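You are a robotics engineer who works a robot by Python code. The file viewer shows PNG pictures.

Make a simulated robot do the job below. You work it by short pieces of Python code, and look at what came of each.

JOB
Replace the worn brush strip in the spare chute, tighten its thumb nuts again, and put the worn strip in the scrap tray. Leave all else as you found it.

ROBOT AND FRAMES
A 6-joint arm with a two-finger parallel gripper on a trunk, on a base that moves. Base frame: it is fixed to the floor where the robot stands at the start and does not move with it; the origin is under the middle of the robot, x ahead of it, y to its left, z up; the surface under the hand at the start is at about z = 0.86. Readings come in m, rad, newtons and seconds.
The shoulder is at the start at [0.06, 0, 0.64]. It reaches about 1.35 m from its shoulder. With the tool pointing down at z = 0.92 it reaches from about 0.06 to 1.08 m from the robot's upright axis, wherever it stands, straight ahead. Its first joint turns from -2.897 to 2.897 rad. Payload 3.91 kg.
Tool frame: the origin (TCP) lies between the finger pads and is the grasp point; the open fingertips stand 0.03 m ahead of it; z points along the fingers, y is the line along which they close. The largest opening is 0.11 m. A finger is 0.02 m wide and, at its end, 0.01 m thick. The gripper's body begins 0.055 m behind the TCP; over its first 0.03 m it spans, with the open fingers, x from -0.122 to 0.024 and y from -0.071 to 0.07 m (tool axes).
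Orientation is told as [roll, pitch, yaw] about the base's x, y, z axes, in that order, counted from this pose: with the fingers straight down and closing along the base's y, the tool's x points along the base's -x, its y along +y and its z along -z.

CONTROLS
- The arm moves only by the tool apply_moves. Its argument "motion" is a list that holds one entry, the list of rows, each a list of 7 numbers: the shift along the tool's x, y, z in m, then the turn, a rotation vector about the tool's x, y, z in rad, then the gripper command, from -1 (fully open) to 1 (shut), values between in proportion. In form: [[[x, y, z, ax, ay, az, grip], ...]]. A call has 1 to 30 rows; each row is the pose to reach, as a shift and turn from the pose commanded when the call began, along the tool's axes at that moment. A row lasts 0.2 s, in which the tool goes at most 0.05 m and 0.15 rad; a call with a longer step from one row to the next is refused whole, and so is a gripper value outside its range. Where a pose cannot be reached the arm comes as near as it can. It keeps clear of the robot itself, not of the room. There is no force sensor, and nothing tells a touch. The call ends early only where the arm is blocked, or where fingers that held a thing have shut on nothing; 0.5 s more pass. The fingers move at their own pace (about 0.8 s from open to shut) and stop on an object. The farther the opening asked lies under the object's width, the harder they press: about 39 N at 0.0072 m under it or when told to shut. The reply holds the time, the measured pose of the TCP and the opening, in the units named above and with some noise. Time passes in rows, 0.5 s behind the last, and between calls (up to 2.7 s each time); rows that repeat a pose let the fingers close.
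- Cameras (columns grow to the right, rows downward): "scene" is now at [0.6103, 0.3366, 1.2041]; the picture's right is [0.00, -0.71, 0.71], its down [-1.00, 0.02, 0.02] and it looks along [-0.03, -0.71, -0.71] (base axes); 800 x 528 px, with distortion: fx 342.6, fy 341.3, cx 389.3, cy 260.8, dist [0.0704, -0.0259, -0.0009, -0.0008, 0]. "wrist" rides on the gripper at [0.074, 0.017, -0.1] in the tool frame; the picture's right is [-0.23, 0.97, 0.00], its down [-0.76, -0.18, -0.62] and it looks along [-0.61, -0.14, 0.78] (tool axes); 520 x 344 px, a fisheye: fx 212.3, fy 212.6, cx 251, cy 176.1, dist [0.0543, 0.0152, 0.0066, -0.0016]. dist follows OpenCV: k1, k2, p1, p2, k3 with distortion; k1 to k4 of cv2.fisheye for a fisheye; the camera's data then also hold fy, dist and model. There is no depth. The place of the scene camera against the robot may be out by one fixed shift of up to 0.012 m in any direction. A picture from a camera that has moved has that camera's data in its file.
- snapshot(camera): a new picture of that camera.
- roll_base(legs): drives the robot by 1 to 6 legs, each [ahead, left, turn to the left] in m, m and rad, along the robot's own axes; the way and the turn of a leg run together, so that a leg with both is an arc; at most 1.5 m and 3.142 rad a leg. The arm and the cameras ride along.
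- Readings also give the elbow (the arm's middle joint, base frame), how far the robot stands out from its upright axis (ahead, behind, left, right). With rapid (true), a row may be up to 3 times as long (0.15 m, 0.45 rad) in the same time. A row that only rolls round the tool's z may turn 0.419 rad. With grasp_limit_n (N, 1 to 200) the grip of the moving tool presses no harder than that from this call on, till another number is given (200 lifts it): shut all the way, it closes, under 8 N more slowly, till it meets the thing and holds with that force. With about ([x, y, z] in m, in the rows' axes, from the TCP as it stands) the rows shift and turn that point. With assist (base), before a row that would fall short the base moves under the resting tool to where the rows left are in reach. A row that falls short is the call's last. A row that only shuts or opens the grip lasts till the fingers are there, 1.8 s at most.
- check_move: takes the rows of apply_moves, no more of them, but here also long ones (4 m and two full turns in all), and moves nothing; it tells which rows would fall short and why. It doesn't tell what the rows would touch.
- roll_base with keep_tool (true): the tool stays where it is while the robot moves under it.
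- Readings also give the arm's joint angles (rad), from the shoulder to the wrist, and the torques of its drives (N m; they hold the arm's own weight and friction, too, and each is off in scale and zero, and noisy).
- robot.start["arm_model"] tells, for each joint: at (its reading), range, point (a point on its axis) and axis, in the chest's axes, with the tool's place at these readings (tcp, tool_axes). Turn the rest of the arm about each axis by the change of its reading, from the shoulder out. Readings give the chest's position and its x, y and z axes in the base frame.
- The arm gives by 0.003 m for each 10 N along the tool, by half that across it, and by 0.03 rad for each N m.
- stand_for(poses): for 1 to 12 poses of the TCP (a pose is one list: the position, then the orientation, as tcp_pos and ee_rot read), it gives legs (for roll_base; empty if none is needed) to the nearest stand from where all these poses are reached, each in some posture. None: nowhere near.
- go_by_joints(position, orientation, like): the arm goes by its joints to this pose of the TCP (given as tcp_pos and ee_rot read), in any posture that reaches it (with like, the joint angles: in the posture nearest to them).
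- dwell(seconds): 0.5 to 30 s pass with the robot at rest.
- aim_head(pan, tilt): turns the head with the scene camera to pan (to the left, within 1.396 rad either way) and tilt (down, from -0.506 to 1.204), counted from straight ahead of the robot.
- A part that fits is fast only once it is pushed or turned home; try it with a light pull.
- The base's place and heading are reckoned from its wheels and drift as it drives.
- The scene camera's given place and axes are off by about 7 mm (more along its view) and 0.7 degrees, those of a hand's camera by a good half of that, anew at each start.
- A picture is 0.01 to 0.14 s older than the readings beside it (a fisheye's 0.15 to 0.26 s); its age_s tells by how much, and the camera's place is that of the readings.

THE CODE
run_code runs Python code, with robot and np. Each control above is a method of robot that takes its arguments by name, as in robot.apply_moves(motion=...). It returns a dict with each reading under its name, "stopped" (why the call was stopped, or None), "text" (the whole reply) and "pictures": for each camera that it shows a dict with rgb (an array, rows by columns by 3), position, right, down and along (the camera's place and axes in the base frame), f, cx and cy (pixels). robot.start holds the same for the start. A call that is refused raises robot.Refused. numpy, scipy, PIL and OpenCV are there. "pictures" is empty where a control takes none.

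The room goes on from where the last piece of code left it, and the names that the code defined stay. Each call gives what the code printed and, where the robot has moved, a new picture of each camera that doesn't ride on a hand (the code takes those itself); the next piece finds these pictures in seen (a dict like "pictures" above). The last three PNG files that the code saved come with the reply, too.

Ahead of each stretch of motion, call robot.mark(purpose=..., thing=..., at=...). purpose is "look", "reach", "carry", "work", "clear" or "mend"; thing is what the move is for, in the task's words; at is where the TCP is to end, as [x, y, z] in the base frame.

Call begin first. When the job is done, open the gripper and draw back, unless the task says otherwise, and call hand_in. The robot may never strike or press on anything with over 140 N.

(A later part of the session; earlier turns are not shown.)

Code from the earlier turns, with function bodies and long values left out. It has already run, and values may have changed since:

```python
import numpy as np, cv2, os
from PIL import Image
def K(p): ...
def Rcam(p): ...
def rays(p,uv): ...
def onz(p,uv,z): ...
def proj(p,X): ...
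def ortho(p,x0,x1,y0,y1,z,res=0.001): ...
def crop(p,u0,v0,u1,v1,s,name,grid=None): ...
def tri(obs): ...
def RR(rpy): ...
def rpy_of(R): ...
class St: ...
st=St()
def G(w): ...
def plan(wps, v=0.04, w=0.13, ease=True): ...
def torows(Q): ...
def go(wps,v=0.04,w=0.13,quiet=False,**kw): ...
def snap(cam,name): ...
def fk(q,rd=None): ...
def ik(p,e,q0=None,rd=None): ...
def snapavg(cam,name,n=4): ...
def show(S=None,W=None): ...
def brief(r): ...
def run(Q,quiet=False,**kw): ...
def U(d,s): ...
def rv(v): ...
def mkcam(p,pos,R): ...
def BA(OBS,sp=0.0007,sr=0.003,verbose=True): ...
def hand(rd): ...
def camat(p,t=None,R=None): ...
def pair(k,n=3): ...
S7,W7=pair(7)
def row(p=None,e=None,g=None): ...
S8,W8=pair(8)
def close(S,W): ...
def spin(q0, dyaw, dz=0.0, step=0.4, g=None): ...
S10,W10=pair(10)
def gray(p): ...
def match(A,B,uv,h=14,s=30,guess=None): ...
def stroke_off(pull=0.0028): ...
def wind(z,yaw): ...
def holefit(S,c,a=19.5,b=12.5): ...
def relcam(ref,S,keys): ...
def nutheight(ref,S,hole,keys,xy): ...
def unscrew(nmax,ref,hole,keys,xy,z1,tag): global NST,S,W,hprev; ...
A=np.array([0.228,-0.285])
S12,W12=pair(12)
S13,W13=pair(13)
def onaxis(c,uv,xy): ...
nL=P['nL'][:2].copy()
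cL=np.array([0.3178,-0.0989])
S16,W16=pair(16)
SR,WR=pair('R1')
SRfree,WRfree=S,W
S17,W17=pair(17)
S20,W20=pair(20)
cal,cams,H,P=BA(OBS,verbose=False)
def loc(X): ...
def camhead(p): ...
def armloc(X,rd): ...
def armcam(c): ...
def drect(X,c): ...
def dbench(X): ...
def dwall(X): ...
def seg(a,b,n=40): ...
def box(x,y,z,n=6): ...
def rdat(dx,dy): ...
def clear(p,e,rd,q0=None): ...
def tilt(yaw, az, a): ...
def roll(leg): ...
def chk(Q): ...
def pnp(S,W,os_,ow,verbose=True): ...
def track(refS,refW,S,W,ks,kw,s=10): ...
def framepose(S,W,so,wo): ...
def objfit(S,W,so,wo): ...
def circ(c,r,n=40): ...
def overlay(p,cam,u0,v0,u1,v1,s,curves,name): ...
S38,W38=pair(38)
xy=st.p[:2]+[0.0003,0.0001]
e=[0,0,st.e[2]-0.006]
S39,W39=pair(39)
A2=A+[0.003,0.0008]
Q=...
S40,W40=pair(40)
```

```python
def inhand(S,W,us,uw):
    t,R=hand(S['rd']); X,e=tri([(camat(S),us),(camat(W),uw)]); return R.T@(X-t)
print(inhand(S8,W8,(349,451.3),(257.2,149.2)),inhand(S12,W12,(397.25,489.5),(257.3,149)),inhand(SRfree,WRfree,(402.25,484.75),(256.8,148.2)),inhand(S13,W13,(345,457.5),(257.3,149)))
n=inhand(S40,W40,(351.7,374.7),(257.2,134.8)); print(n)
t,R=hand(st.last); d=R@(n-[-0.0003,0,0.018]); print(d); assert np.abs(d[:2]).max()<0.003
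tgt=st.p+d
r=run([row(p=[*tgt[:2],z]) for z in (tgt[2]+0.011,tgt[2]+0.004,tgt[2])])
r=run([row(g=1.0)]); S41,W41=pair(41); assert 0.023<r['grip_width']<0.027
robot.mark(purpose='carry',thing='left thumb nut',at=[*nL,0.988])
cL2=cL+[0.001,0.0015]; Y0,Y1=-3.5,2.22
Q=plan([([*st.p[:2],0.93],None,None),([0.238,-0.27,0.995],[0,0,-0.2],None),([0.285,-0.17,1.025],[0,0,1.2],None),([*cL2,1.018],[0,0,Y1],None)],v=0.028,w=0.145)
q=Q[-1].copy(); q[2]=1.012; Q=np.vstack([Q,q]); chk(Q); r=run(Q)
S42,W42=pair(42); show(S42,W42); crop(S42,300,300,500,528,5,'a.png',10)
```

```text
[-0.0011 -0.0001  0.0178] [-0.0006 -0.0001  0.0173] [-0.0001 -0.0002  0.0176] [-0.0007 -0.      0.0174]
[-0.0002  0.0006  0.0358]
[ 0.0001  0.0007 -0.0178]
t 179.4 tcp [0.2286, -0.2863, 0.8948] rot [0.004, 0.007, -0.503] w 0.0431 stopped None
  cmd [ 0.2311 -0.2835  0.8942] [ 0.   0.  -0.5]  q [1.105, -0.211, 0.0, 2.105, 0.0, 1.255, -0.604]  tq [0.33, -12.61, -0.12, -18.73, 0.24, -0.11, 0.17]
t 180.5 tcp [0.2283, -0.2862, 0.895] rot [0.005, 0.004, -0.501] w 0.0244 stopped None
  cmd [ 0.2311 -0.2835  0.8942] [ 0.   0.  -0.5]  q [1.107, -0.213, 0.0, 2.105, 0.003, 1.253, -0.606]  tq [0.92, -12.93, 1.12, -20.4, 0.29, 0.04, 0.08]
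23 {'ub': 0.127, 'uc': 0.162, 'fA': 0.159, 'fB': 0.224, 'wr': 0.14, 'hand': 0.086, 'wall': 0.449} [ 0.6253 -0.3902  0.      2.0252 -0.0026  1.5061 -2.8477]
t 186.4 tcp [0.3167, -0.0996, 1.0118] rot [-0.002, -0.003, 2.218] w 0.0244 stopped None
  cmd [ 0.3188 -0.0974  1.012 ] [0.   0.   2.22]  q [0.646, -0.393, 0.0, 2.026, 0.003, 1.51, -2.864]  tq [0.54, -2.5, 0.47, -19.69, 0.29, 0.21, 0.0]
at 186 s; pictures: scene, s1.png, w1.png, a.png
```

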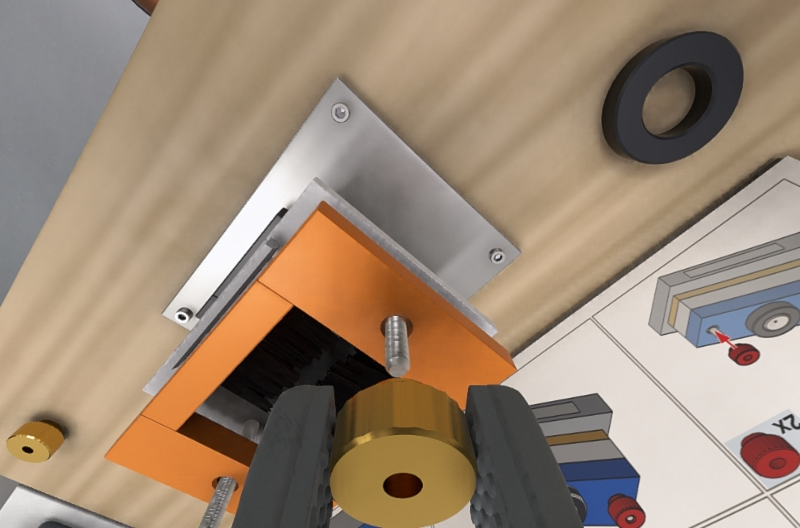

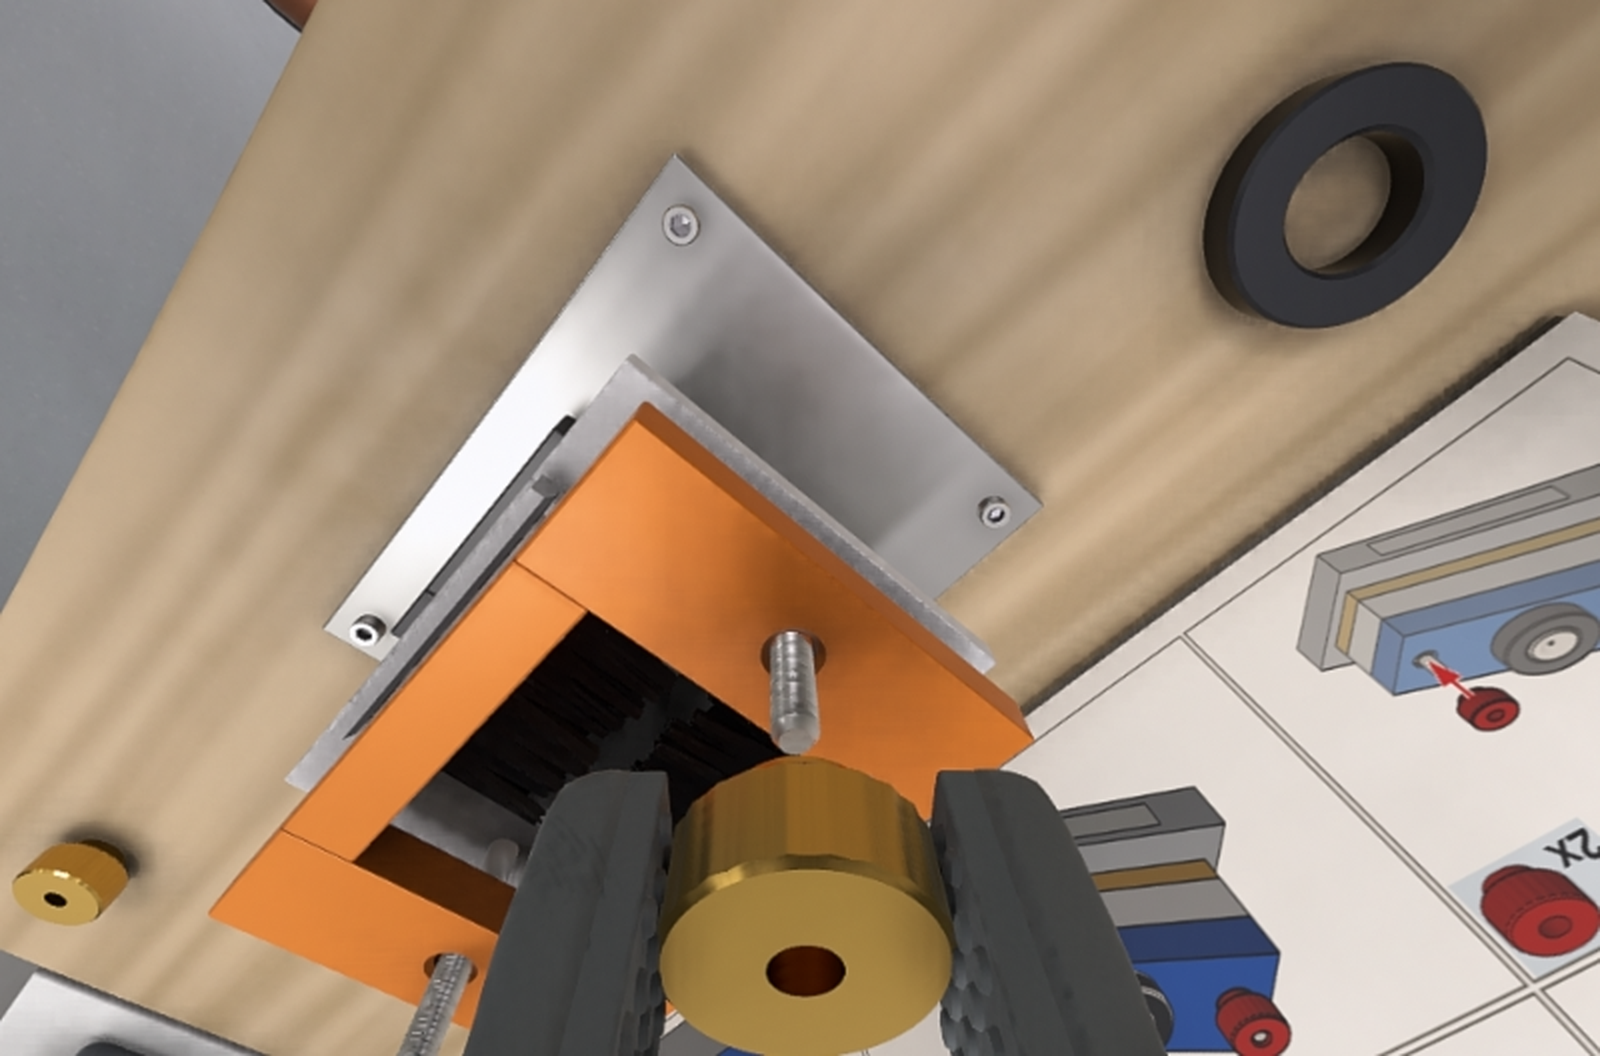

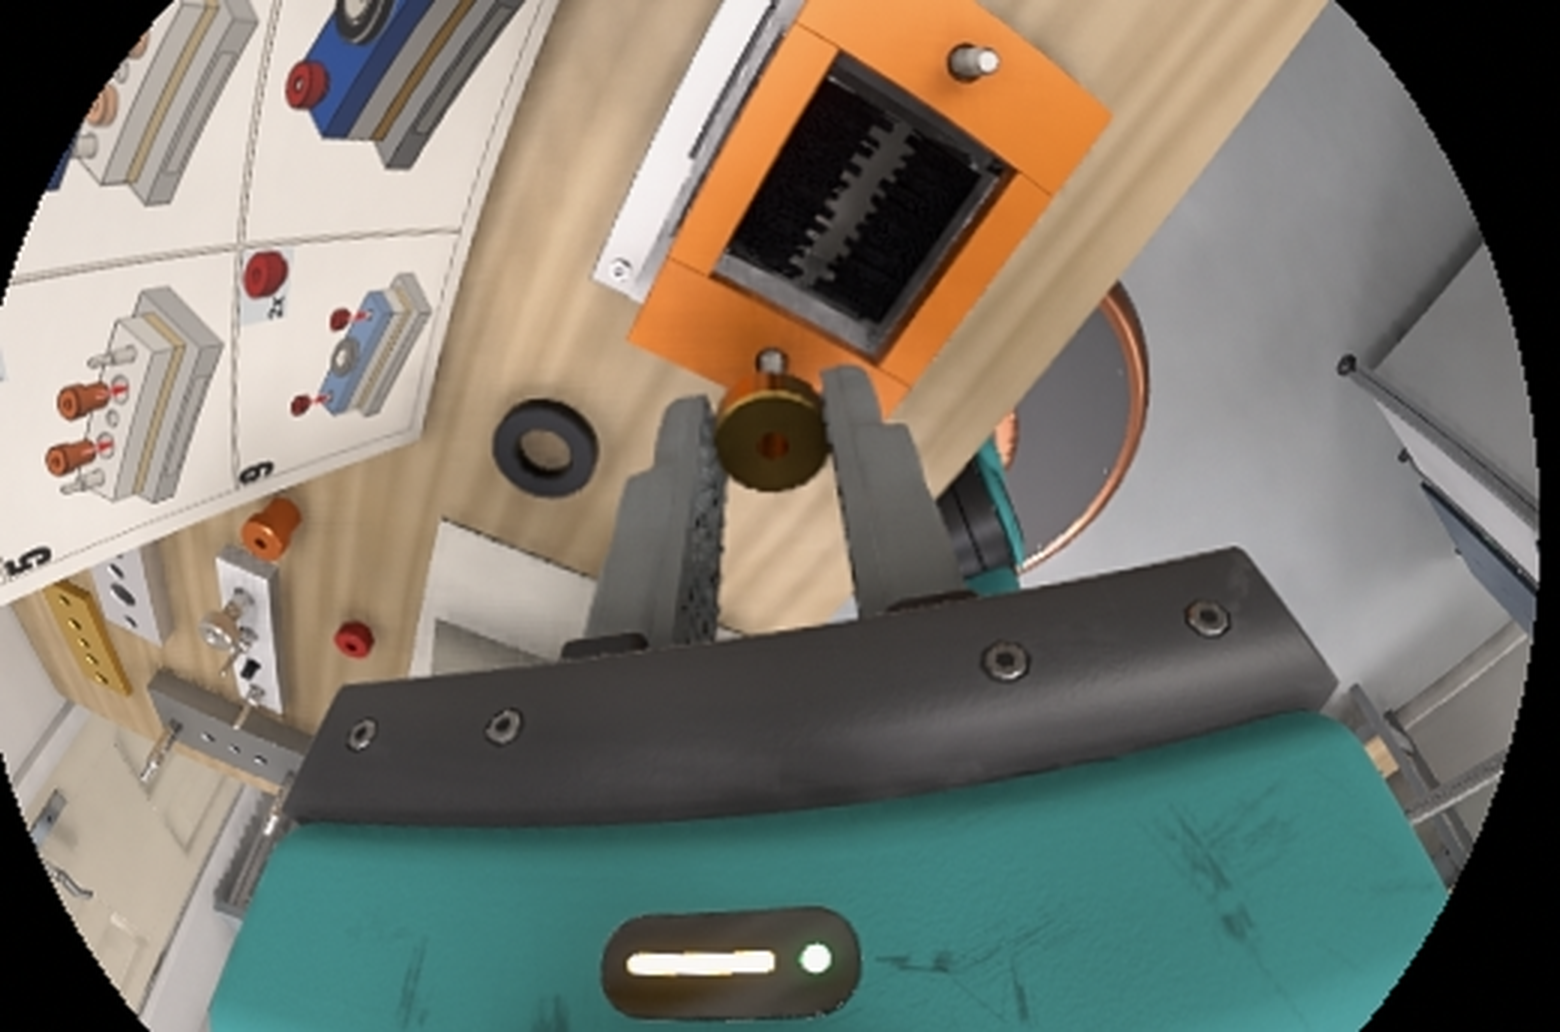

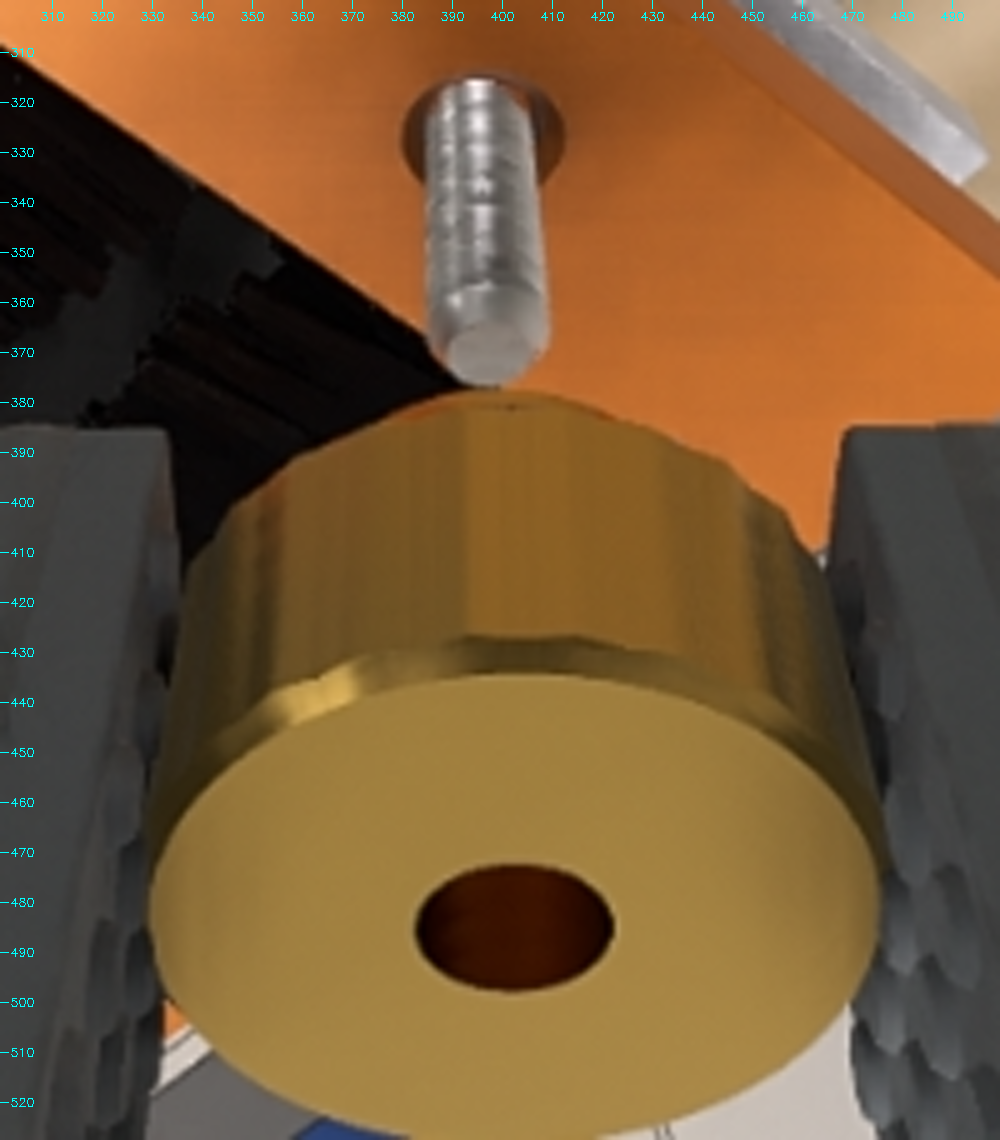

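```python
def side(ps,box,s,name,grid=10):
    ims=[crop(p,*box,s,name,grid) for p in ps]; Image.fromarray(np.hstack(ims)).save(name)
side([S12,S17,S42],(365,305,430,395),8,'a.png'); side([W12,W17,W42],(240,110,275,160),15,'b.png',5)
t,R=pnp(S42,W42,U(dict(bNL=(676,155),bFL=(1042,507),bNR=(325,630),sNL=(680,224),sFL=(995,514),sNR=(364,633),pNL=(630,360),pFL=(996,665),tL=(795.5,741)),2),U(dict(bFL=(593,277),sFL=(619,270),tR=(988,60),c2=(443,519)),3))
n=inhand(S42,W42,(402.5,485),(257.4,148.5)); print(n,'nut bottom - stud',t+R@(n+[0,0,0.016])-P['tL'])
```

```text
pnp d [ 0.0003 -0.     -0.0013  0.0001 -0.0008  0.0004] rms 0.93 t [ 0.317  -0.0996  1.0105] rpy [-0.0028 -0.0026  2.2184] t-cmd [-0.0018 -0.0022 -0.0015]
[-0.0003  0.      0.0174] nut bottom - stud [-0.0002  0.0002  0.0106]
at 186 s; pictures: a.png, b.png
```

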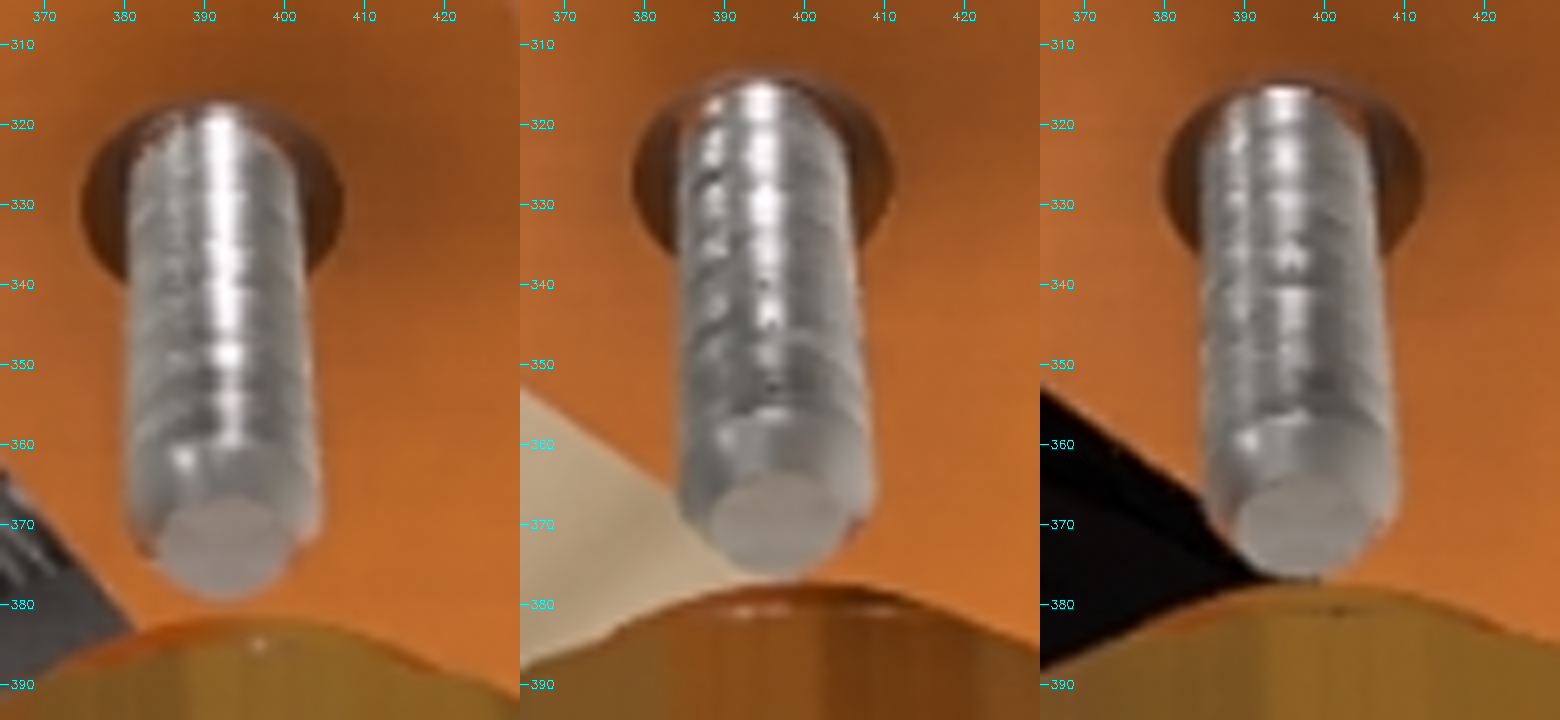

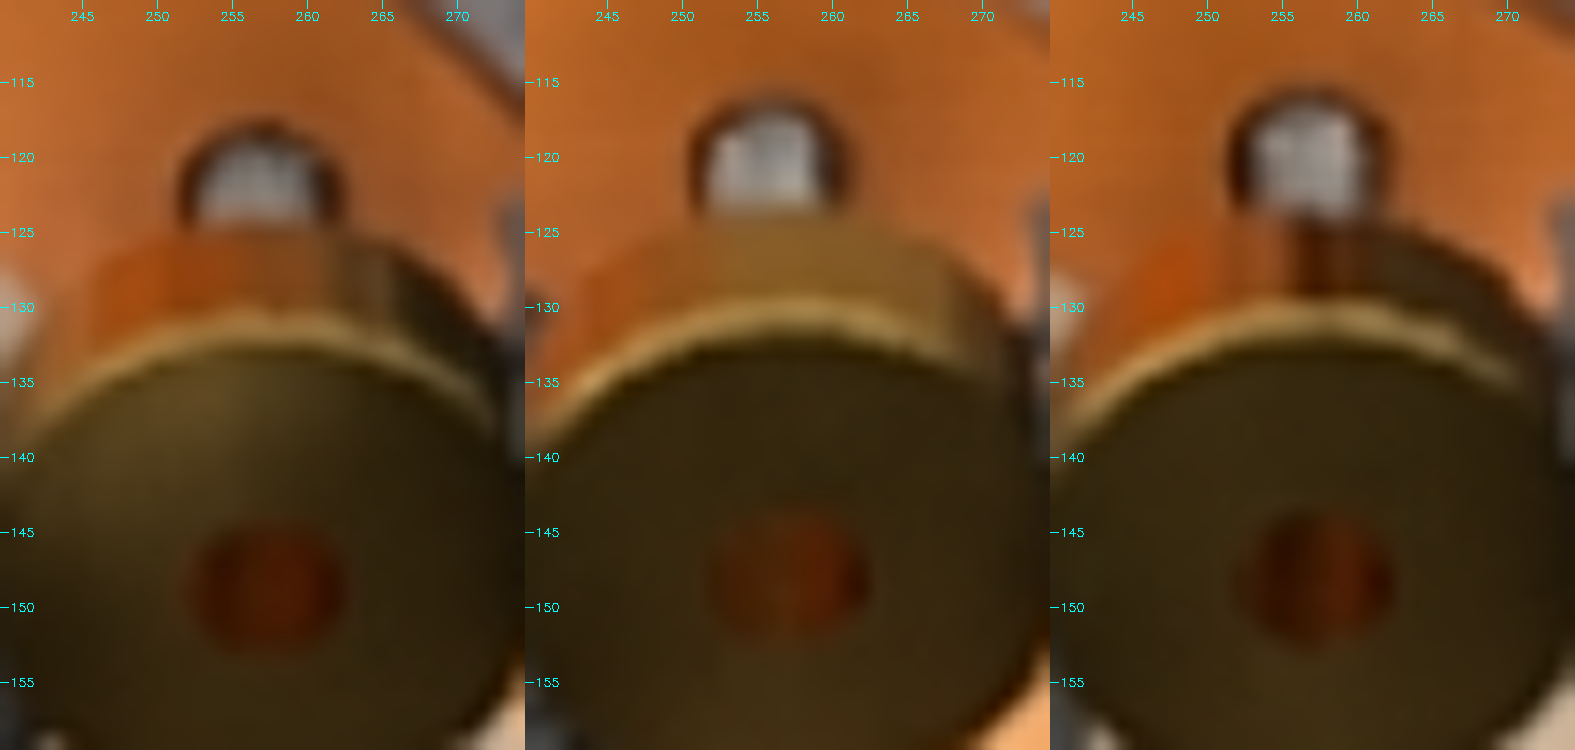

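```python
xy=st.p[:2]+[0.0001,-0.0001]
r=run([row(p=[*xy,z]) for z in (1.007,1.003,1.000,0.997,0.993,0.9895,0.9868)])
SL,WL=pair('TL0'); show(SL,WL)
```

```text
t 188.1 tcp [0.3167, -0.1, 0.988] rot [0.0, -0.001, 2.216] w 0.0244 stopped None
  cmd [ 0.3189 -0.0975  0.9868] [0.   0.   2.22]  q [0.646, -0.393, 0.0, 2.068, 0.002, 1.468, -2.864]  tq [2.52, 0.97, -0.2, -17.67, 0.06, -0.17, -0.05]
at 188 s; pictures: scene, s1.png, w1.png
```

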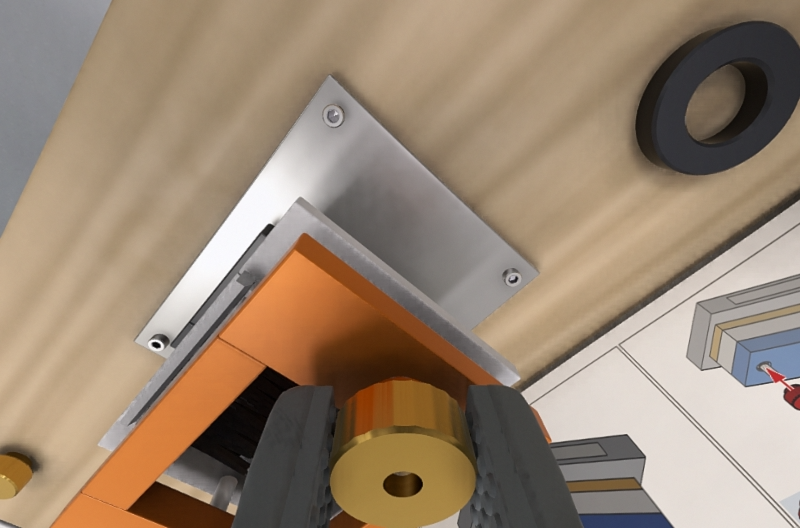

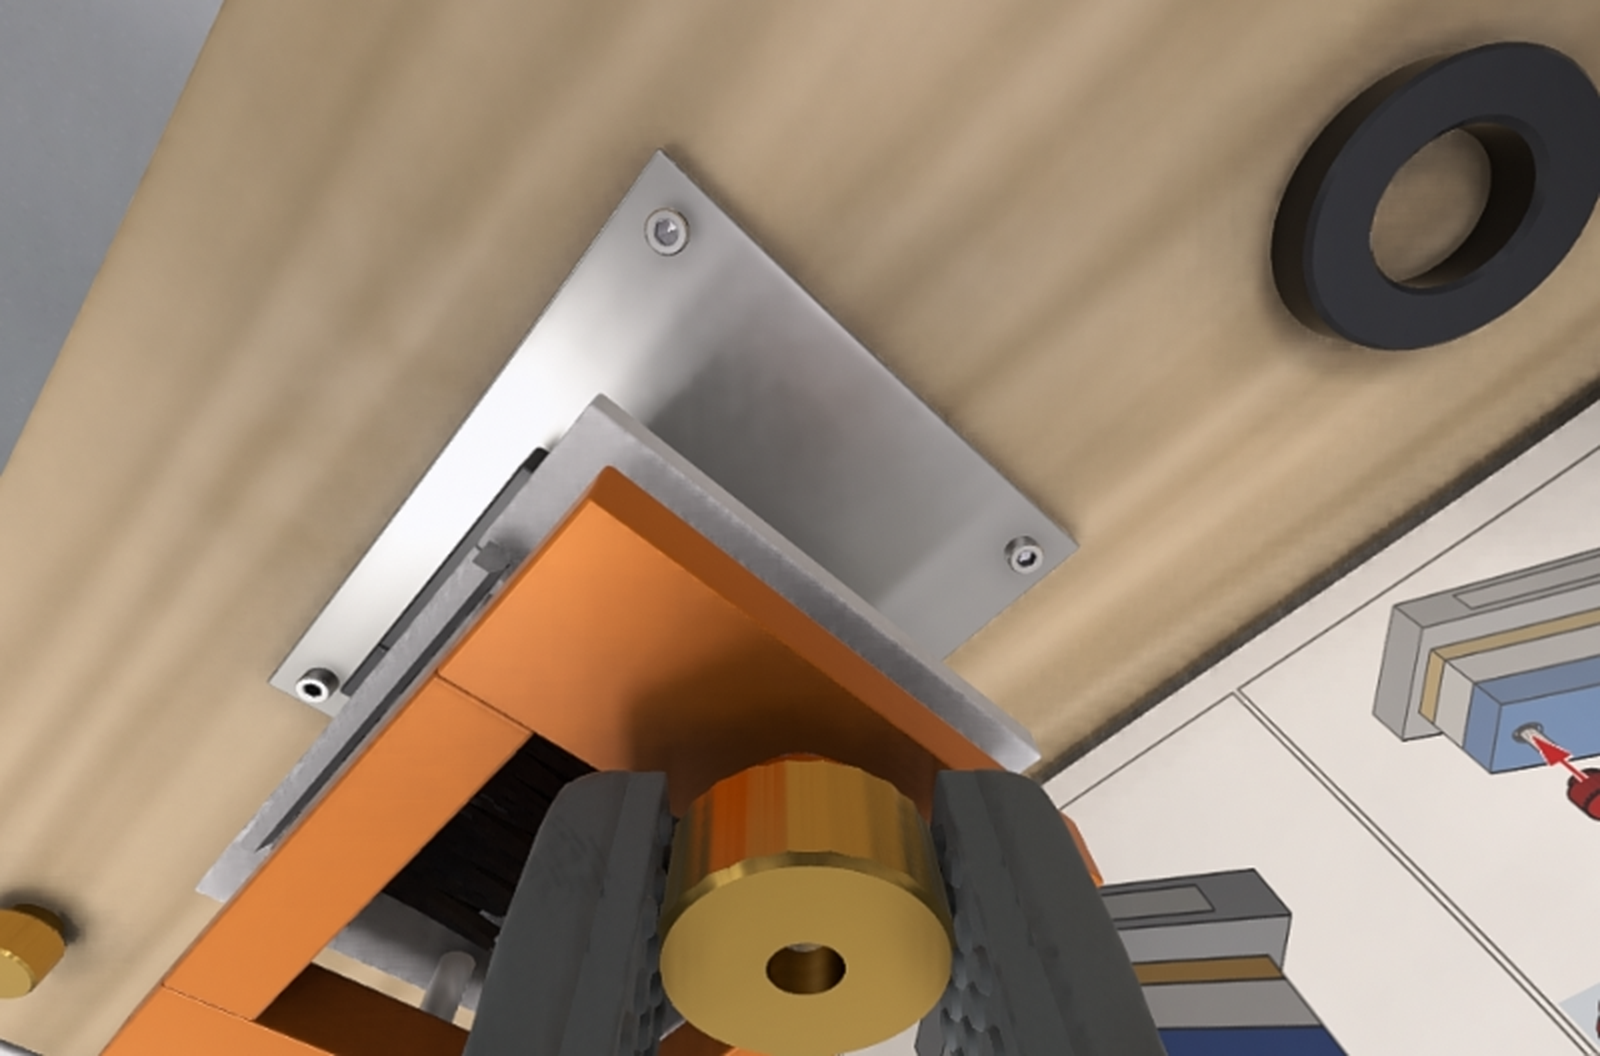

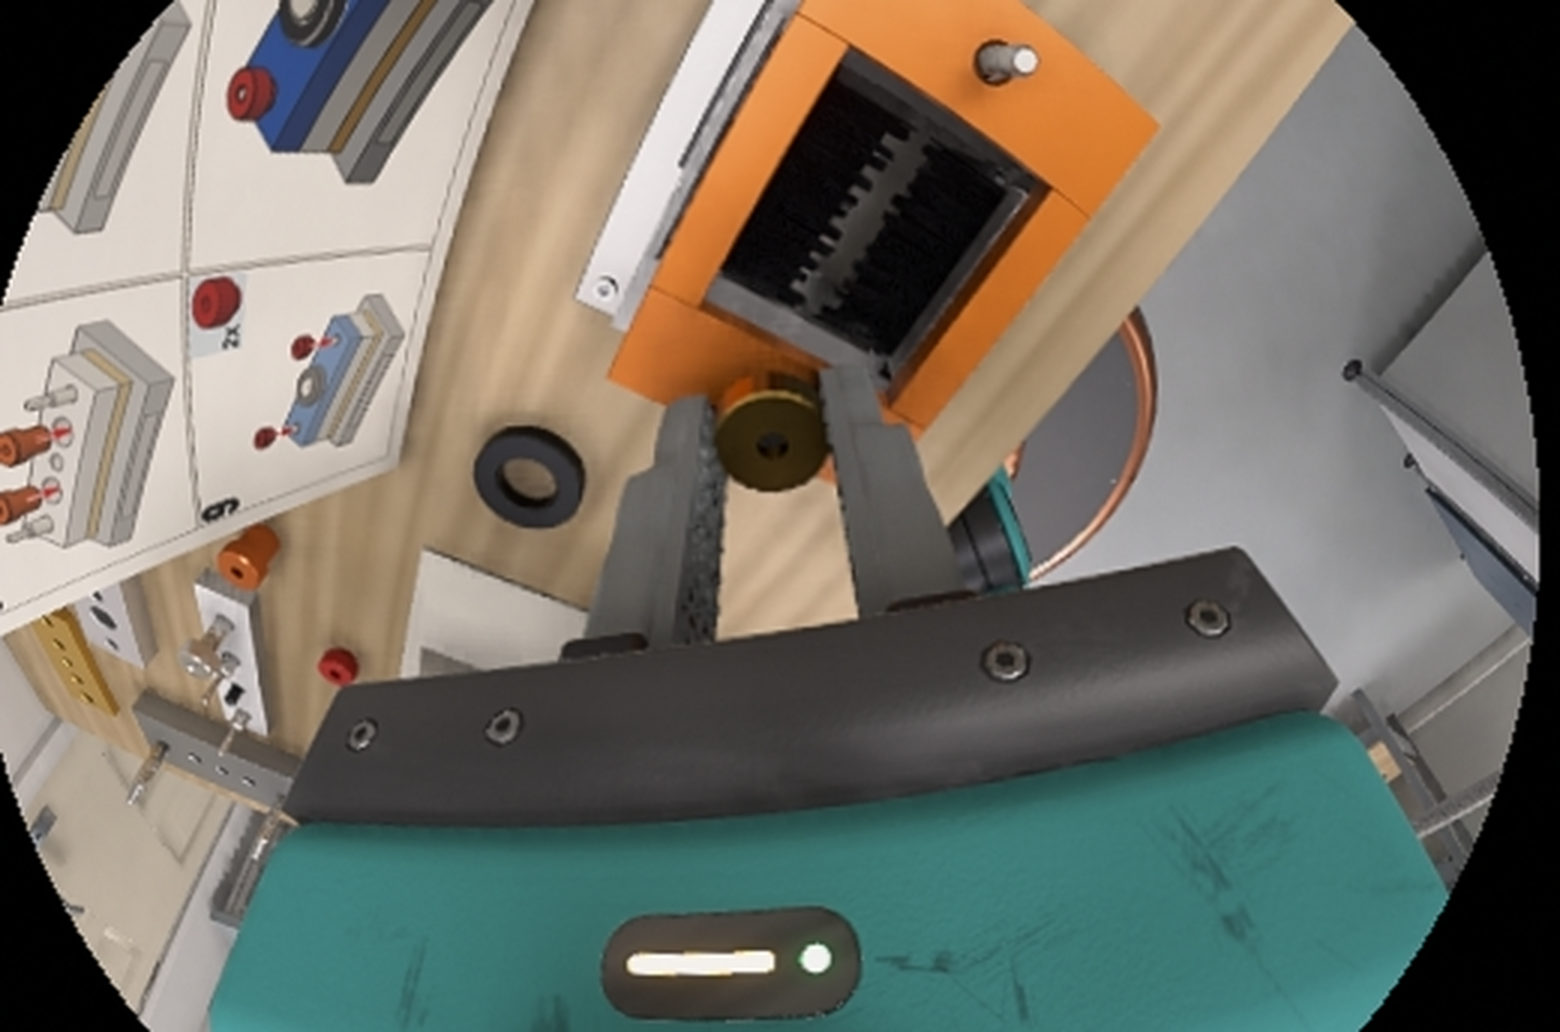

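```python
robot.mark(purpose='work',thing='left thumb nut',at=[*nL,0.984])
r=run(spin(row(),Y0-Y1,-0.0009)); T1,_=pair('TL1'); NST=1
def stroke_on(z,tag,upto=None):
    global NST
    wind(z,Y1); q=row(g=1.0); r=run(np.vstack([q,spin(q,(Y0 if upto is None else upto)-Y1,-0.0012)])); NST+=1
    return pair('%s%d'%(tag,NST))[0]
T2=stroke_on(0.9878,'TL')
side([S16,SL,T1,T2],(360,460,430,515),6,'a.png')
```

```text
t 191.9 tcp [0.3161, -0.0982, 0.9871] rot [-0.003, 0.0, 2.784] w 0.0244 stopped None
  cmd [ 0.3189 -0.0975  0.9859] [ 0.   0.  -3.5]  q [0.644, -0.393, 0.0, 2.07, 0.002, 1.464, 2.854]  tq [1.44, 1.33, 0.15, -17.72, -0.03, -0.68, 0.04]
t 200.4 tcp [0.3166, -0.0993, 0.9869] rot [0.001, -0.003, 2.777] w 0.0243 stopped None
  cmd [ 0.3189 -0.0975  0.9866] [ 0.   0.  -3.5]  q [0.642, -0.391, 0.0, 2.072, 0.0, 1.463, 2.861]  tq [2.23, 0.14, 0.48, -18.07, -0.36, 0.02, -0.02]
at 200 s; pictures: scene, a.png
```

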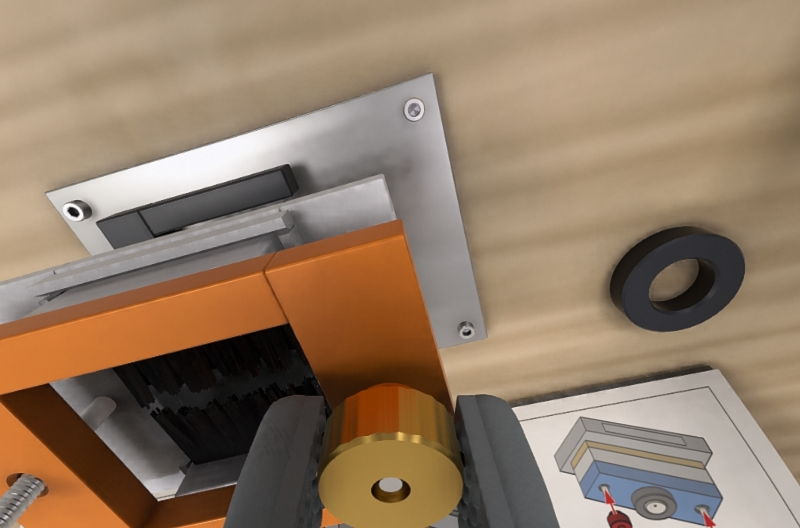

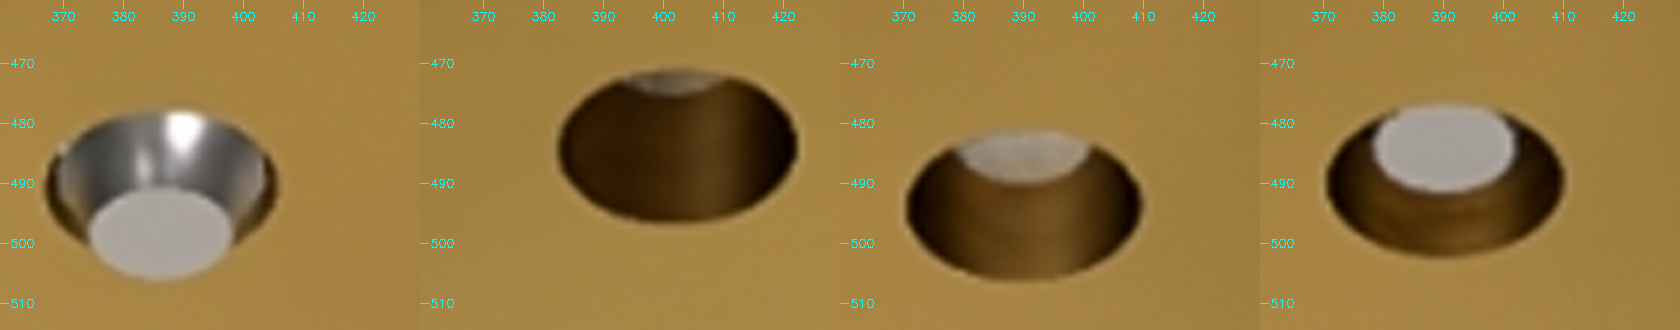

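```python
def studdepth(S,u=None):
    im=S['rgb'].astype(float); h,_=holefit(S,(390,490)); u=int(round(h[0]))
    col=im[465:520,u-2:u+3].mean(1); g=col[:,2]/col.sum(1); base=g[:3].mean(); 
    b=col[:,2]; b0=b[:3].mean(); m=g>(base+g.max())/2; i=np.where(m)[0]; i0,i1=i[0],i[-1]
    def cross(a,lo,hi,lev):
        for k in range(lo,hi):
            if (a[k]-lev)*(a[k+1]-lev)<=0: return k+(lev-a[k])/(a[k+1]-a[k])
        return np.nan
    e1=cross(b,i1-4,i1+4,(b[i1-4]+b[i1+3])/2)
    return round(465+e1-h[1],2)
T3=stroke_on(0.9866,'TL')
print([studdepth(p) for p in (S7,S16,S10,T1,T2,T3)])
side([S16,T1,T2,T3],(360,460,430,515),6,'a.png')
```

```text
t 208.8 tcp [0.3161, -0.0979, 0.986] rot [-0.001, 0.002, 2.777] w 0.0247 stopped None
  cmd [ 0.3189 -0.0975  0.9854] [ 0.   0.  -3.5]  q [0.644, -0.393, 0.0, 2.073, 0.0, 1.457, 2.861]  tq [1.69, -0.44, -0.45, -18.53, -0.47, 0.14, 0.07]
[np.float64(15.75), np.float64(15.3), np.float64(9.66), np.float64(-3.91), np.float64(1.83), np.float64(7.38)]
at 209 s; pictures: scene, a.png
```

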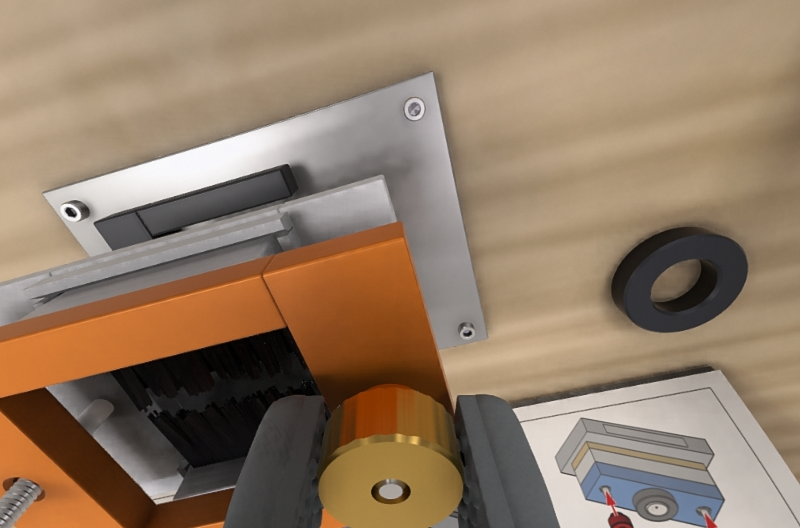

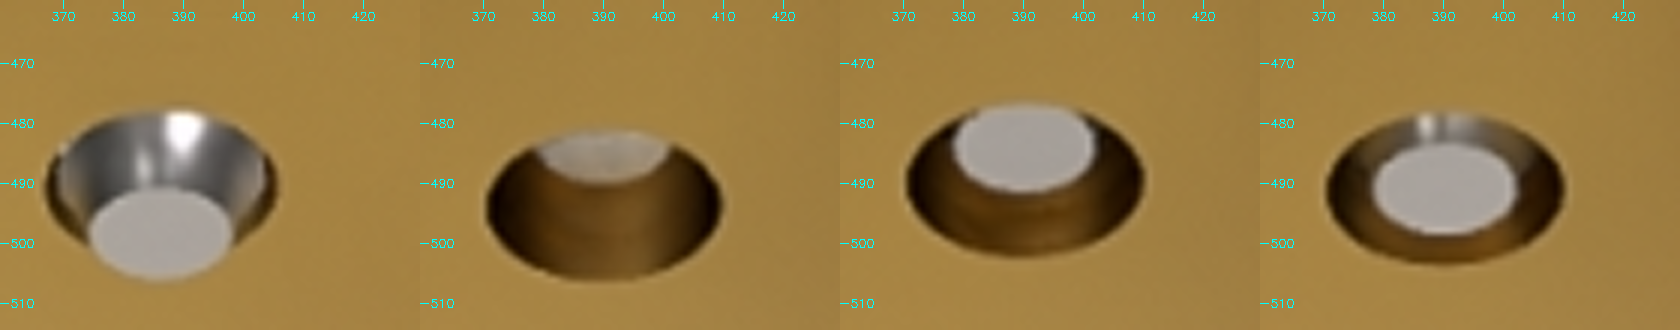

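```python
T4=stroke_on(0.9857,'TL'); print(studdepth(T4))
wind(0.9848,Y1); T50,W50=pair('TL5_0')
q=row(g=1.0); r=run(np.vstack([q,spin(q,-1.7,-0.0004,0.3)])); T51,W51=pair('TL5_1')
side([SR,T50,T51,T4],(340,440,430,515),5,'a.png')
```

```text
t 217.2 tcp [0.3163, -0.0989, 0.9835] rot [0.0, 0.0, 2.777] w 0.0244 stopped None
  cmd [ 0.3189 -0.0975  0.9845] [ 0.   0.  -3.5]  q [0.644, -0.394, 0.0, 2.077, 0.0, 1.456, 2.857]  tq [1.12, -0.57, -0.59, -18.27, -0.53, -0.34, 0.07]
13.09
t 223.9 tcp [0.3153, -0.0992, 0.9839] rot [-0.001, -0.001, 0.515] w 0.0247 stopped None
  cmd [ 0.3189 -0.0975  0.9844] [0.   0.   0.52]  q [0.644, -0.394, 0.0, 2.079, 0.0, 1.456, -1.161]  tq [0.76, 0.13, -0.14, -20.97, 0.73, -0.59, 0.14]
at 224 s; pictures: scene, a.png
```

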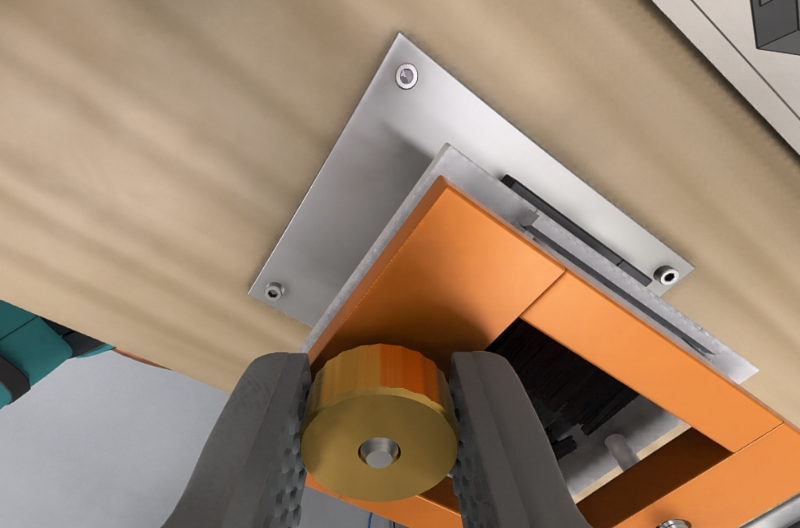

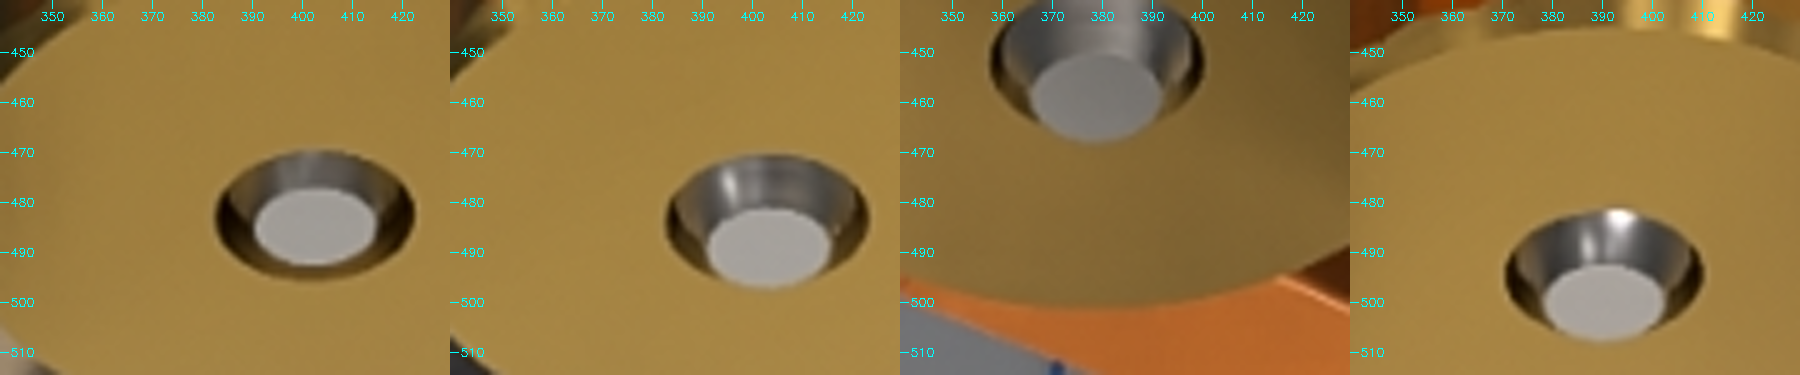

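```python
TT=[]
for i in range(4):
    r=run(spin(row(),-0.26,0.0),quiet=True); TT.append(pair('TL5_%d'%(i+2),2))
    print(round(Y1-st.e[2],2),'yaw lag',round(r['ee_rot'][2]-st.e[2],3),'tq',r['joint torques'],'w',r['grip_width'])
    if r['joint torques'][6]>0.45: break
show(*TT[-1])
```

```text
1.96 yaw lag -0.008 tq [0.75, 0.6, -0.06, -20.91, 0.54, -0.61, 0.04] w 0.0247
2.22 yaw lag -0.006 tq [0.89, 1.19, 0.45, -22.43, 0.35, -1.07, 0.05] w 0.0247
2.48 yaw lag -0.008 tq [1.11, 0.43, 0.55, -21.83, -0.08, -1.11, -0.07] w 0.0247
2.74 yaw lag -0.01 tq [1.37, -1.09, -0.32, -21.61, -0.1, -0.96, 0.14] w 0.0247
at 228 s; pictures: scene, s1.png, w1.png
```

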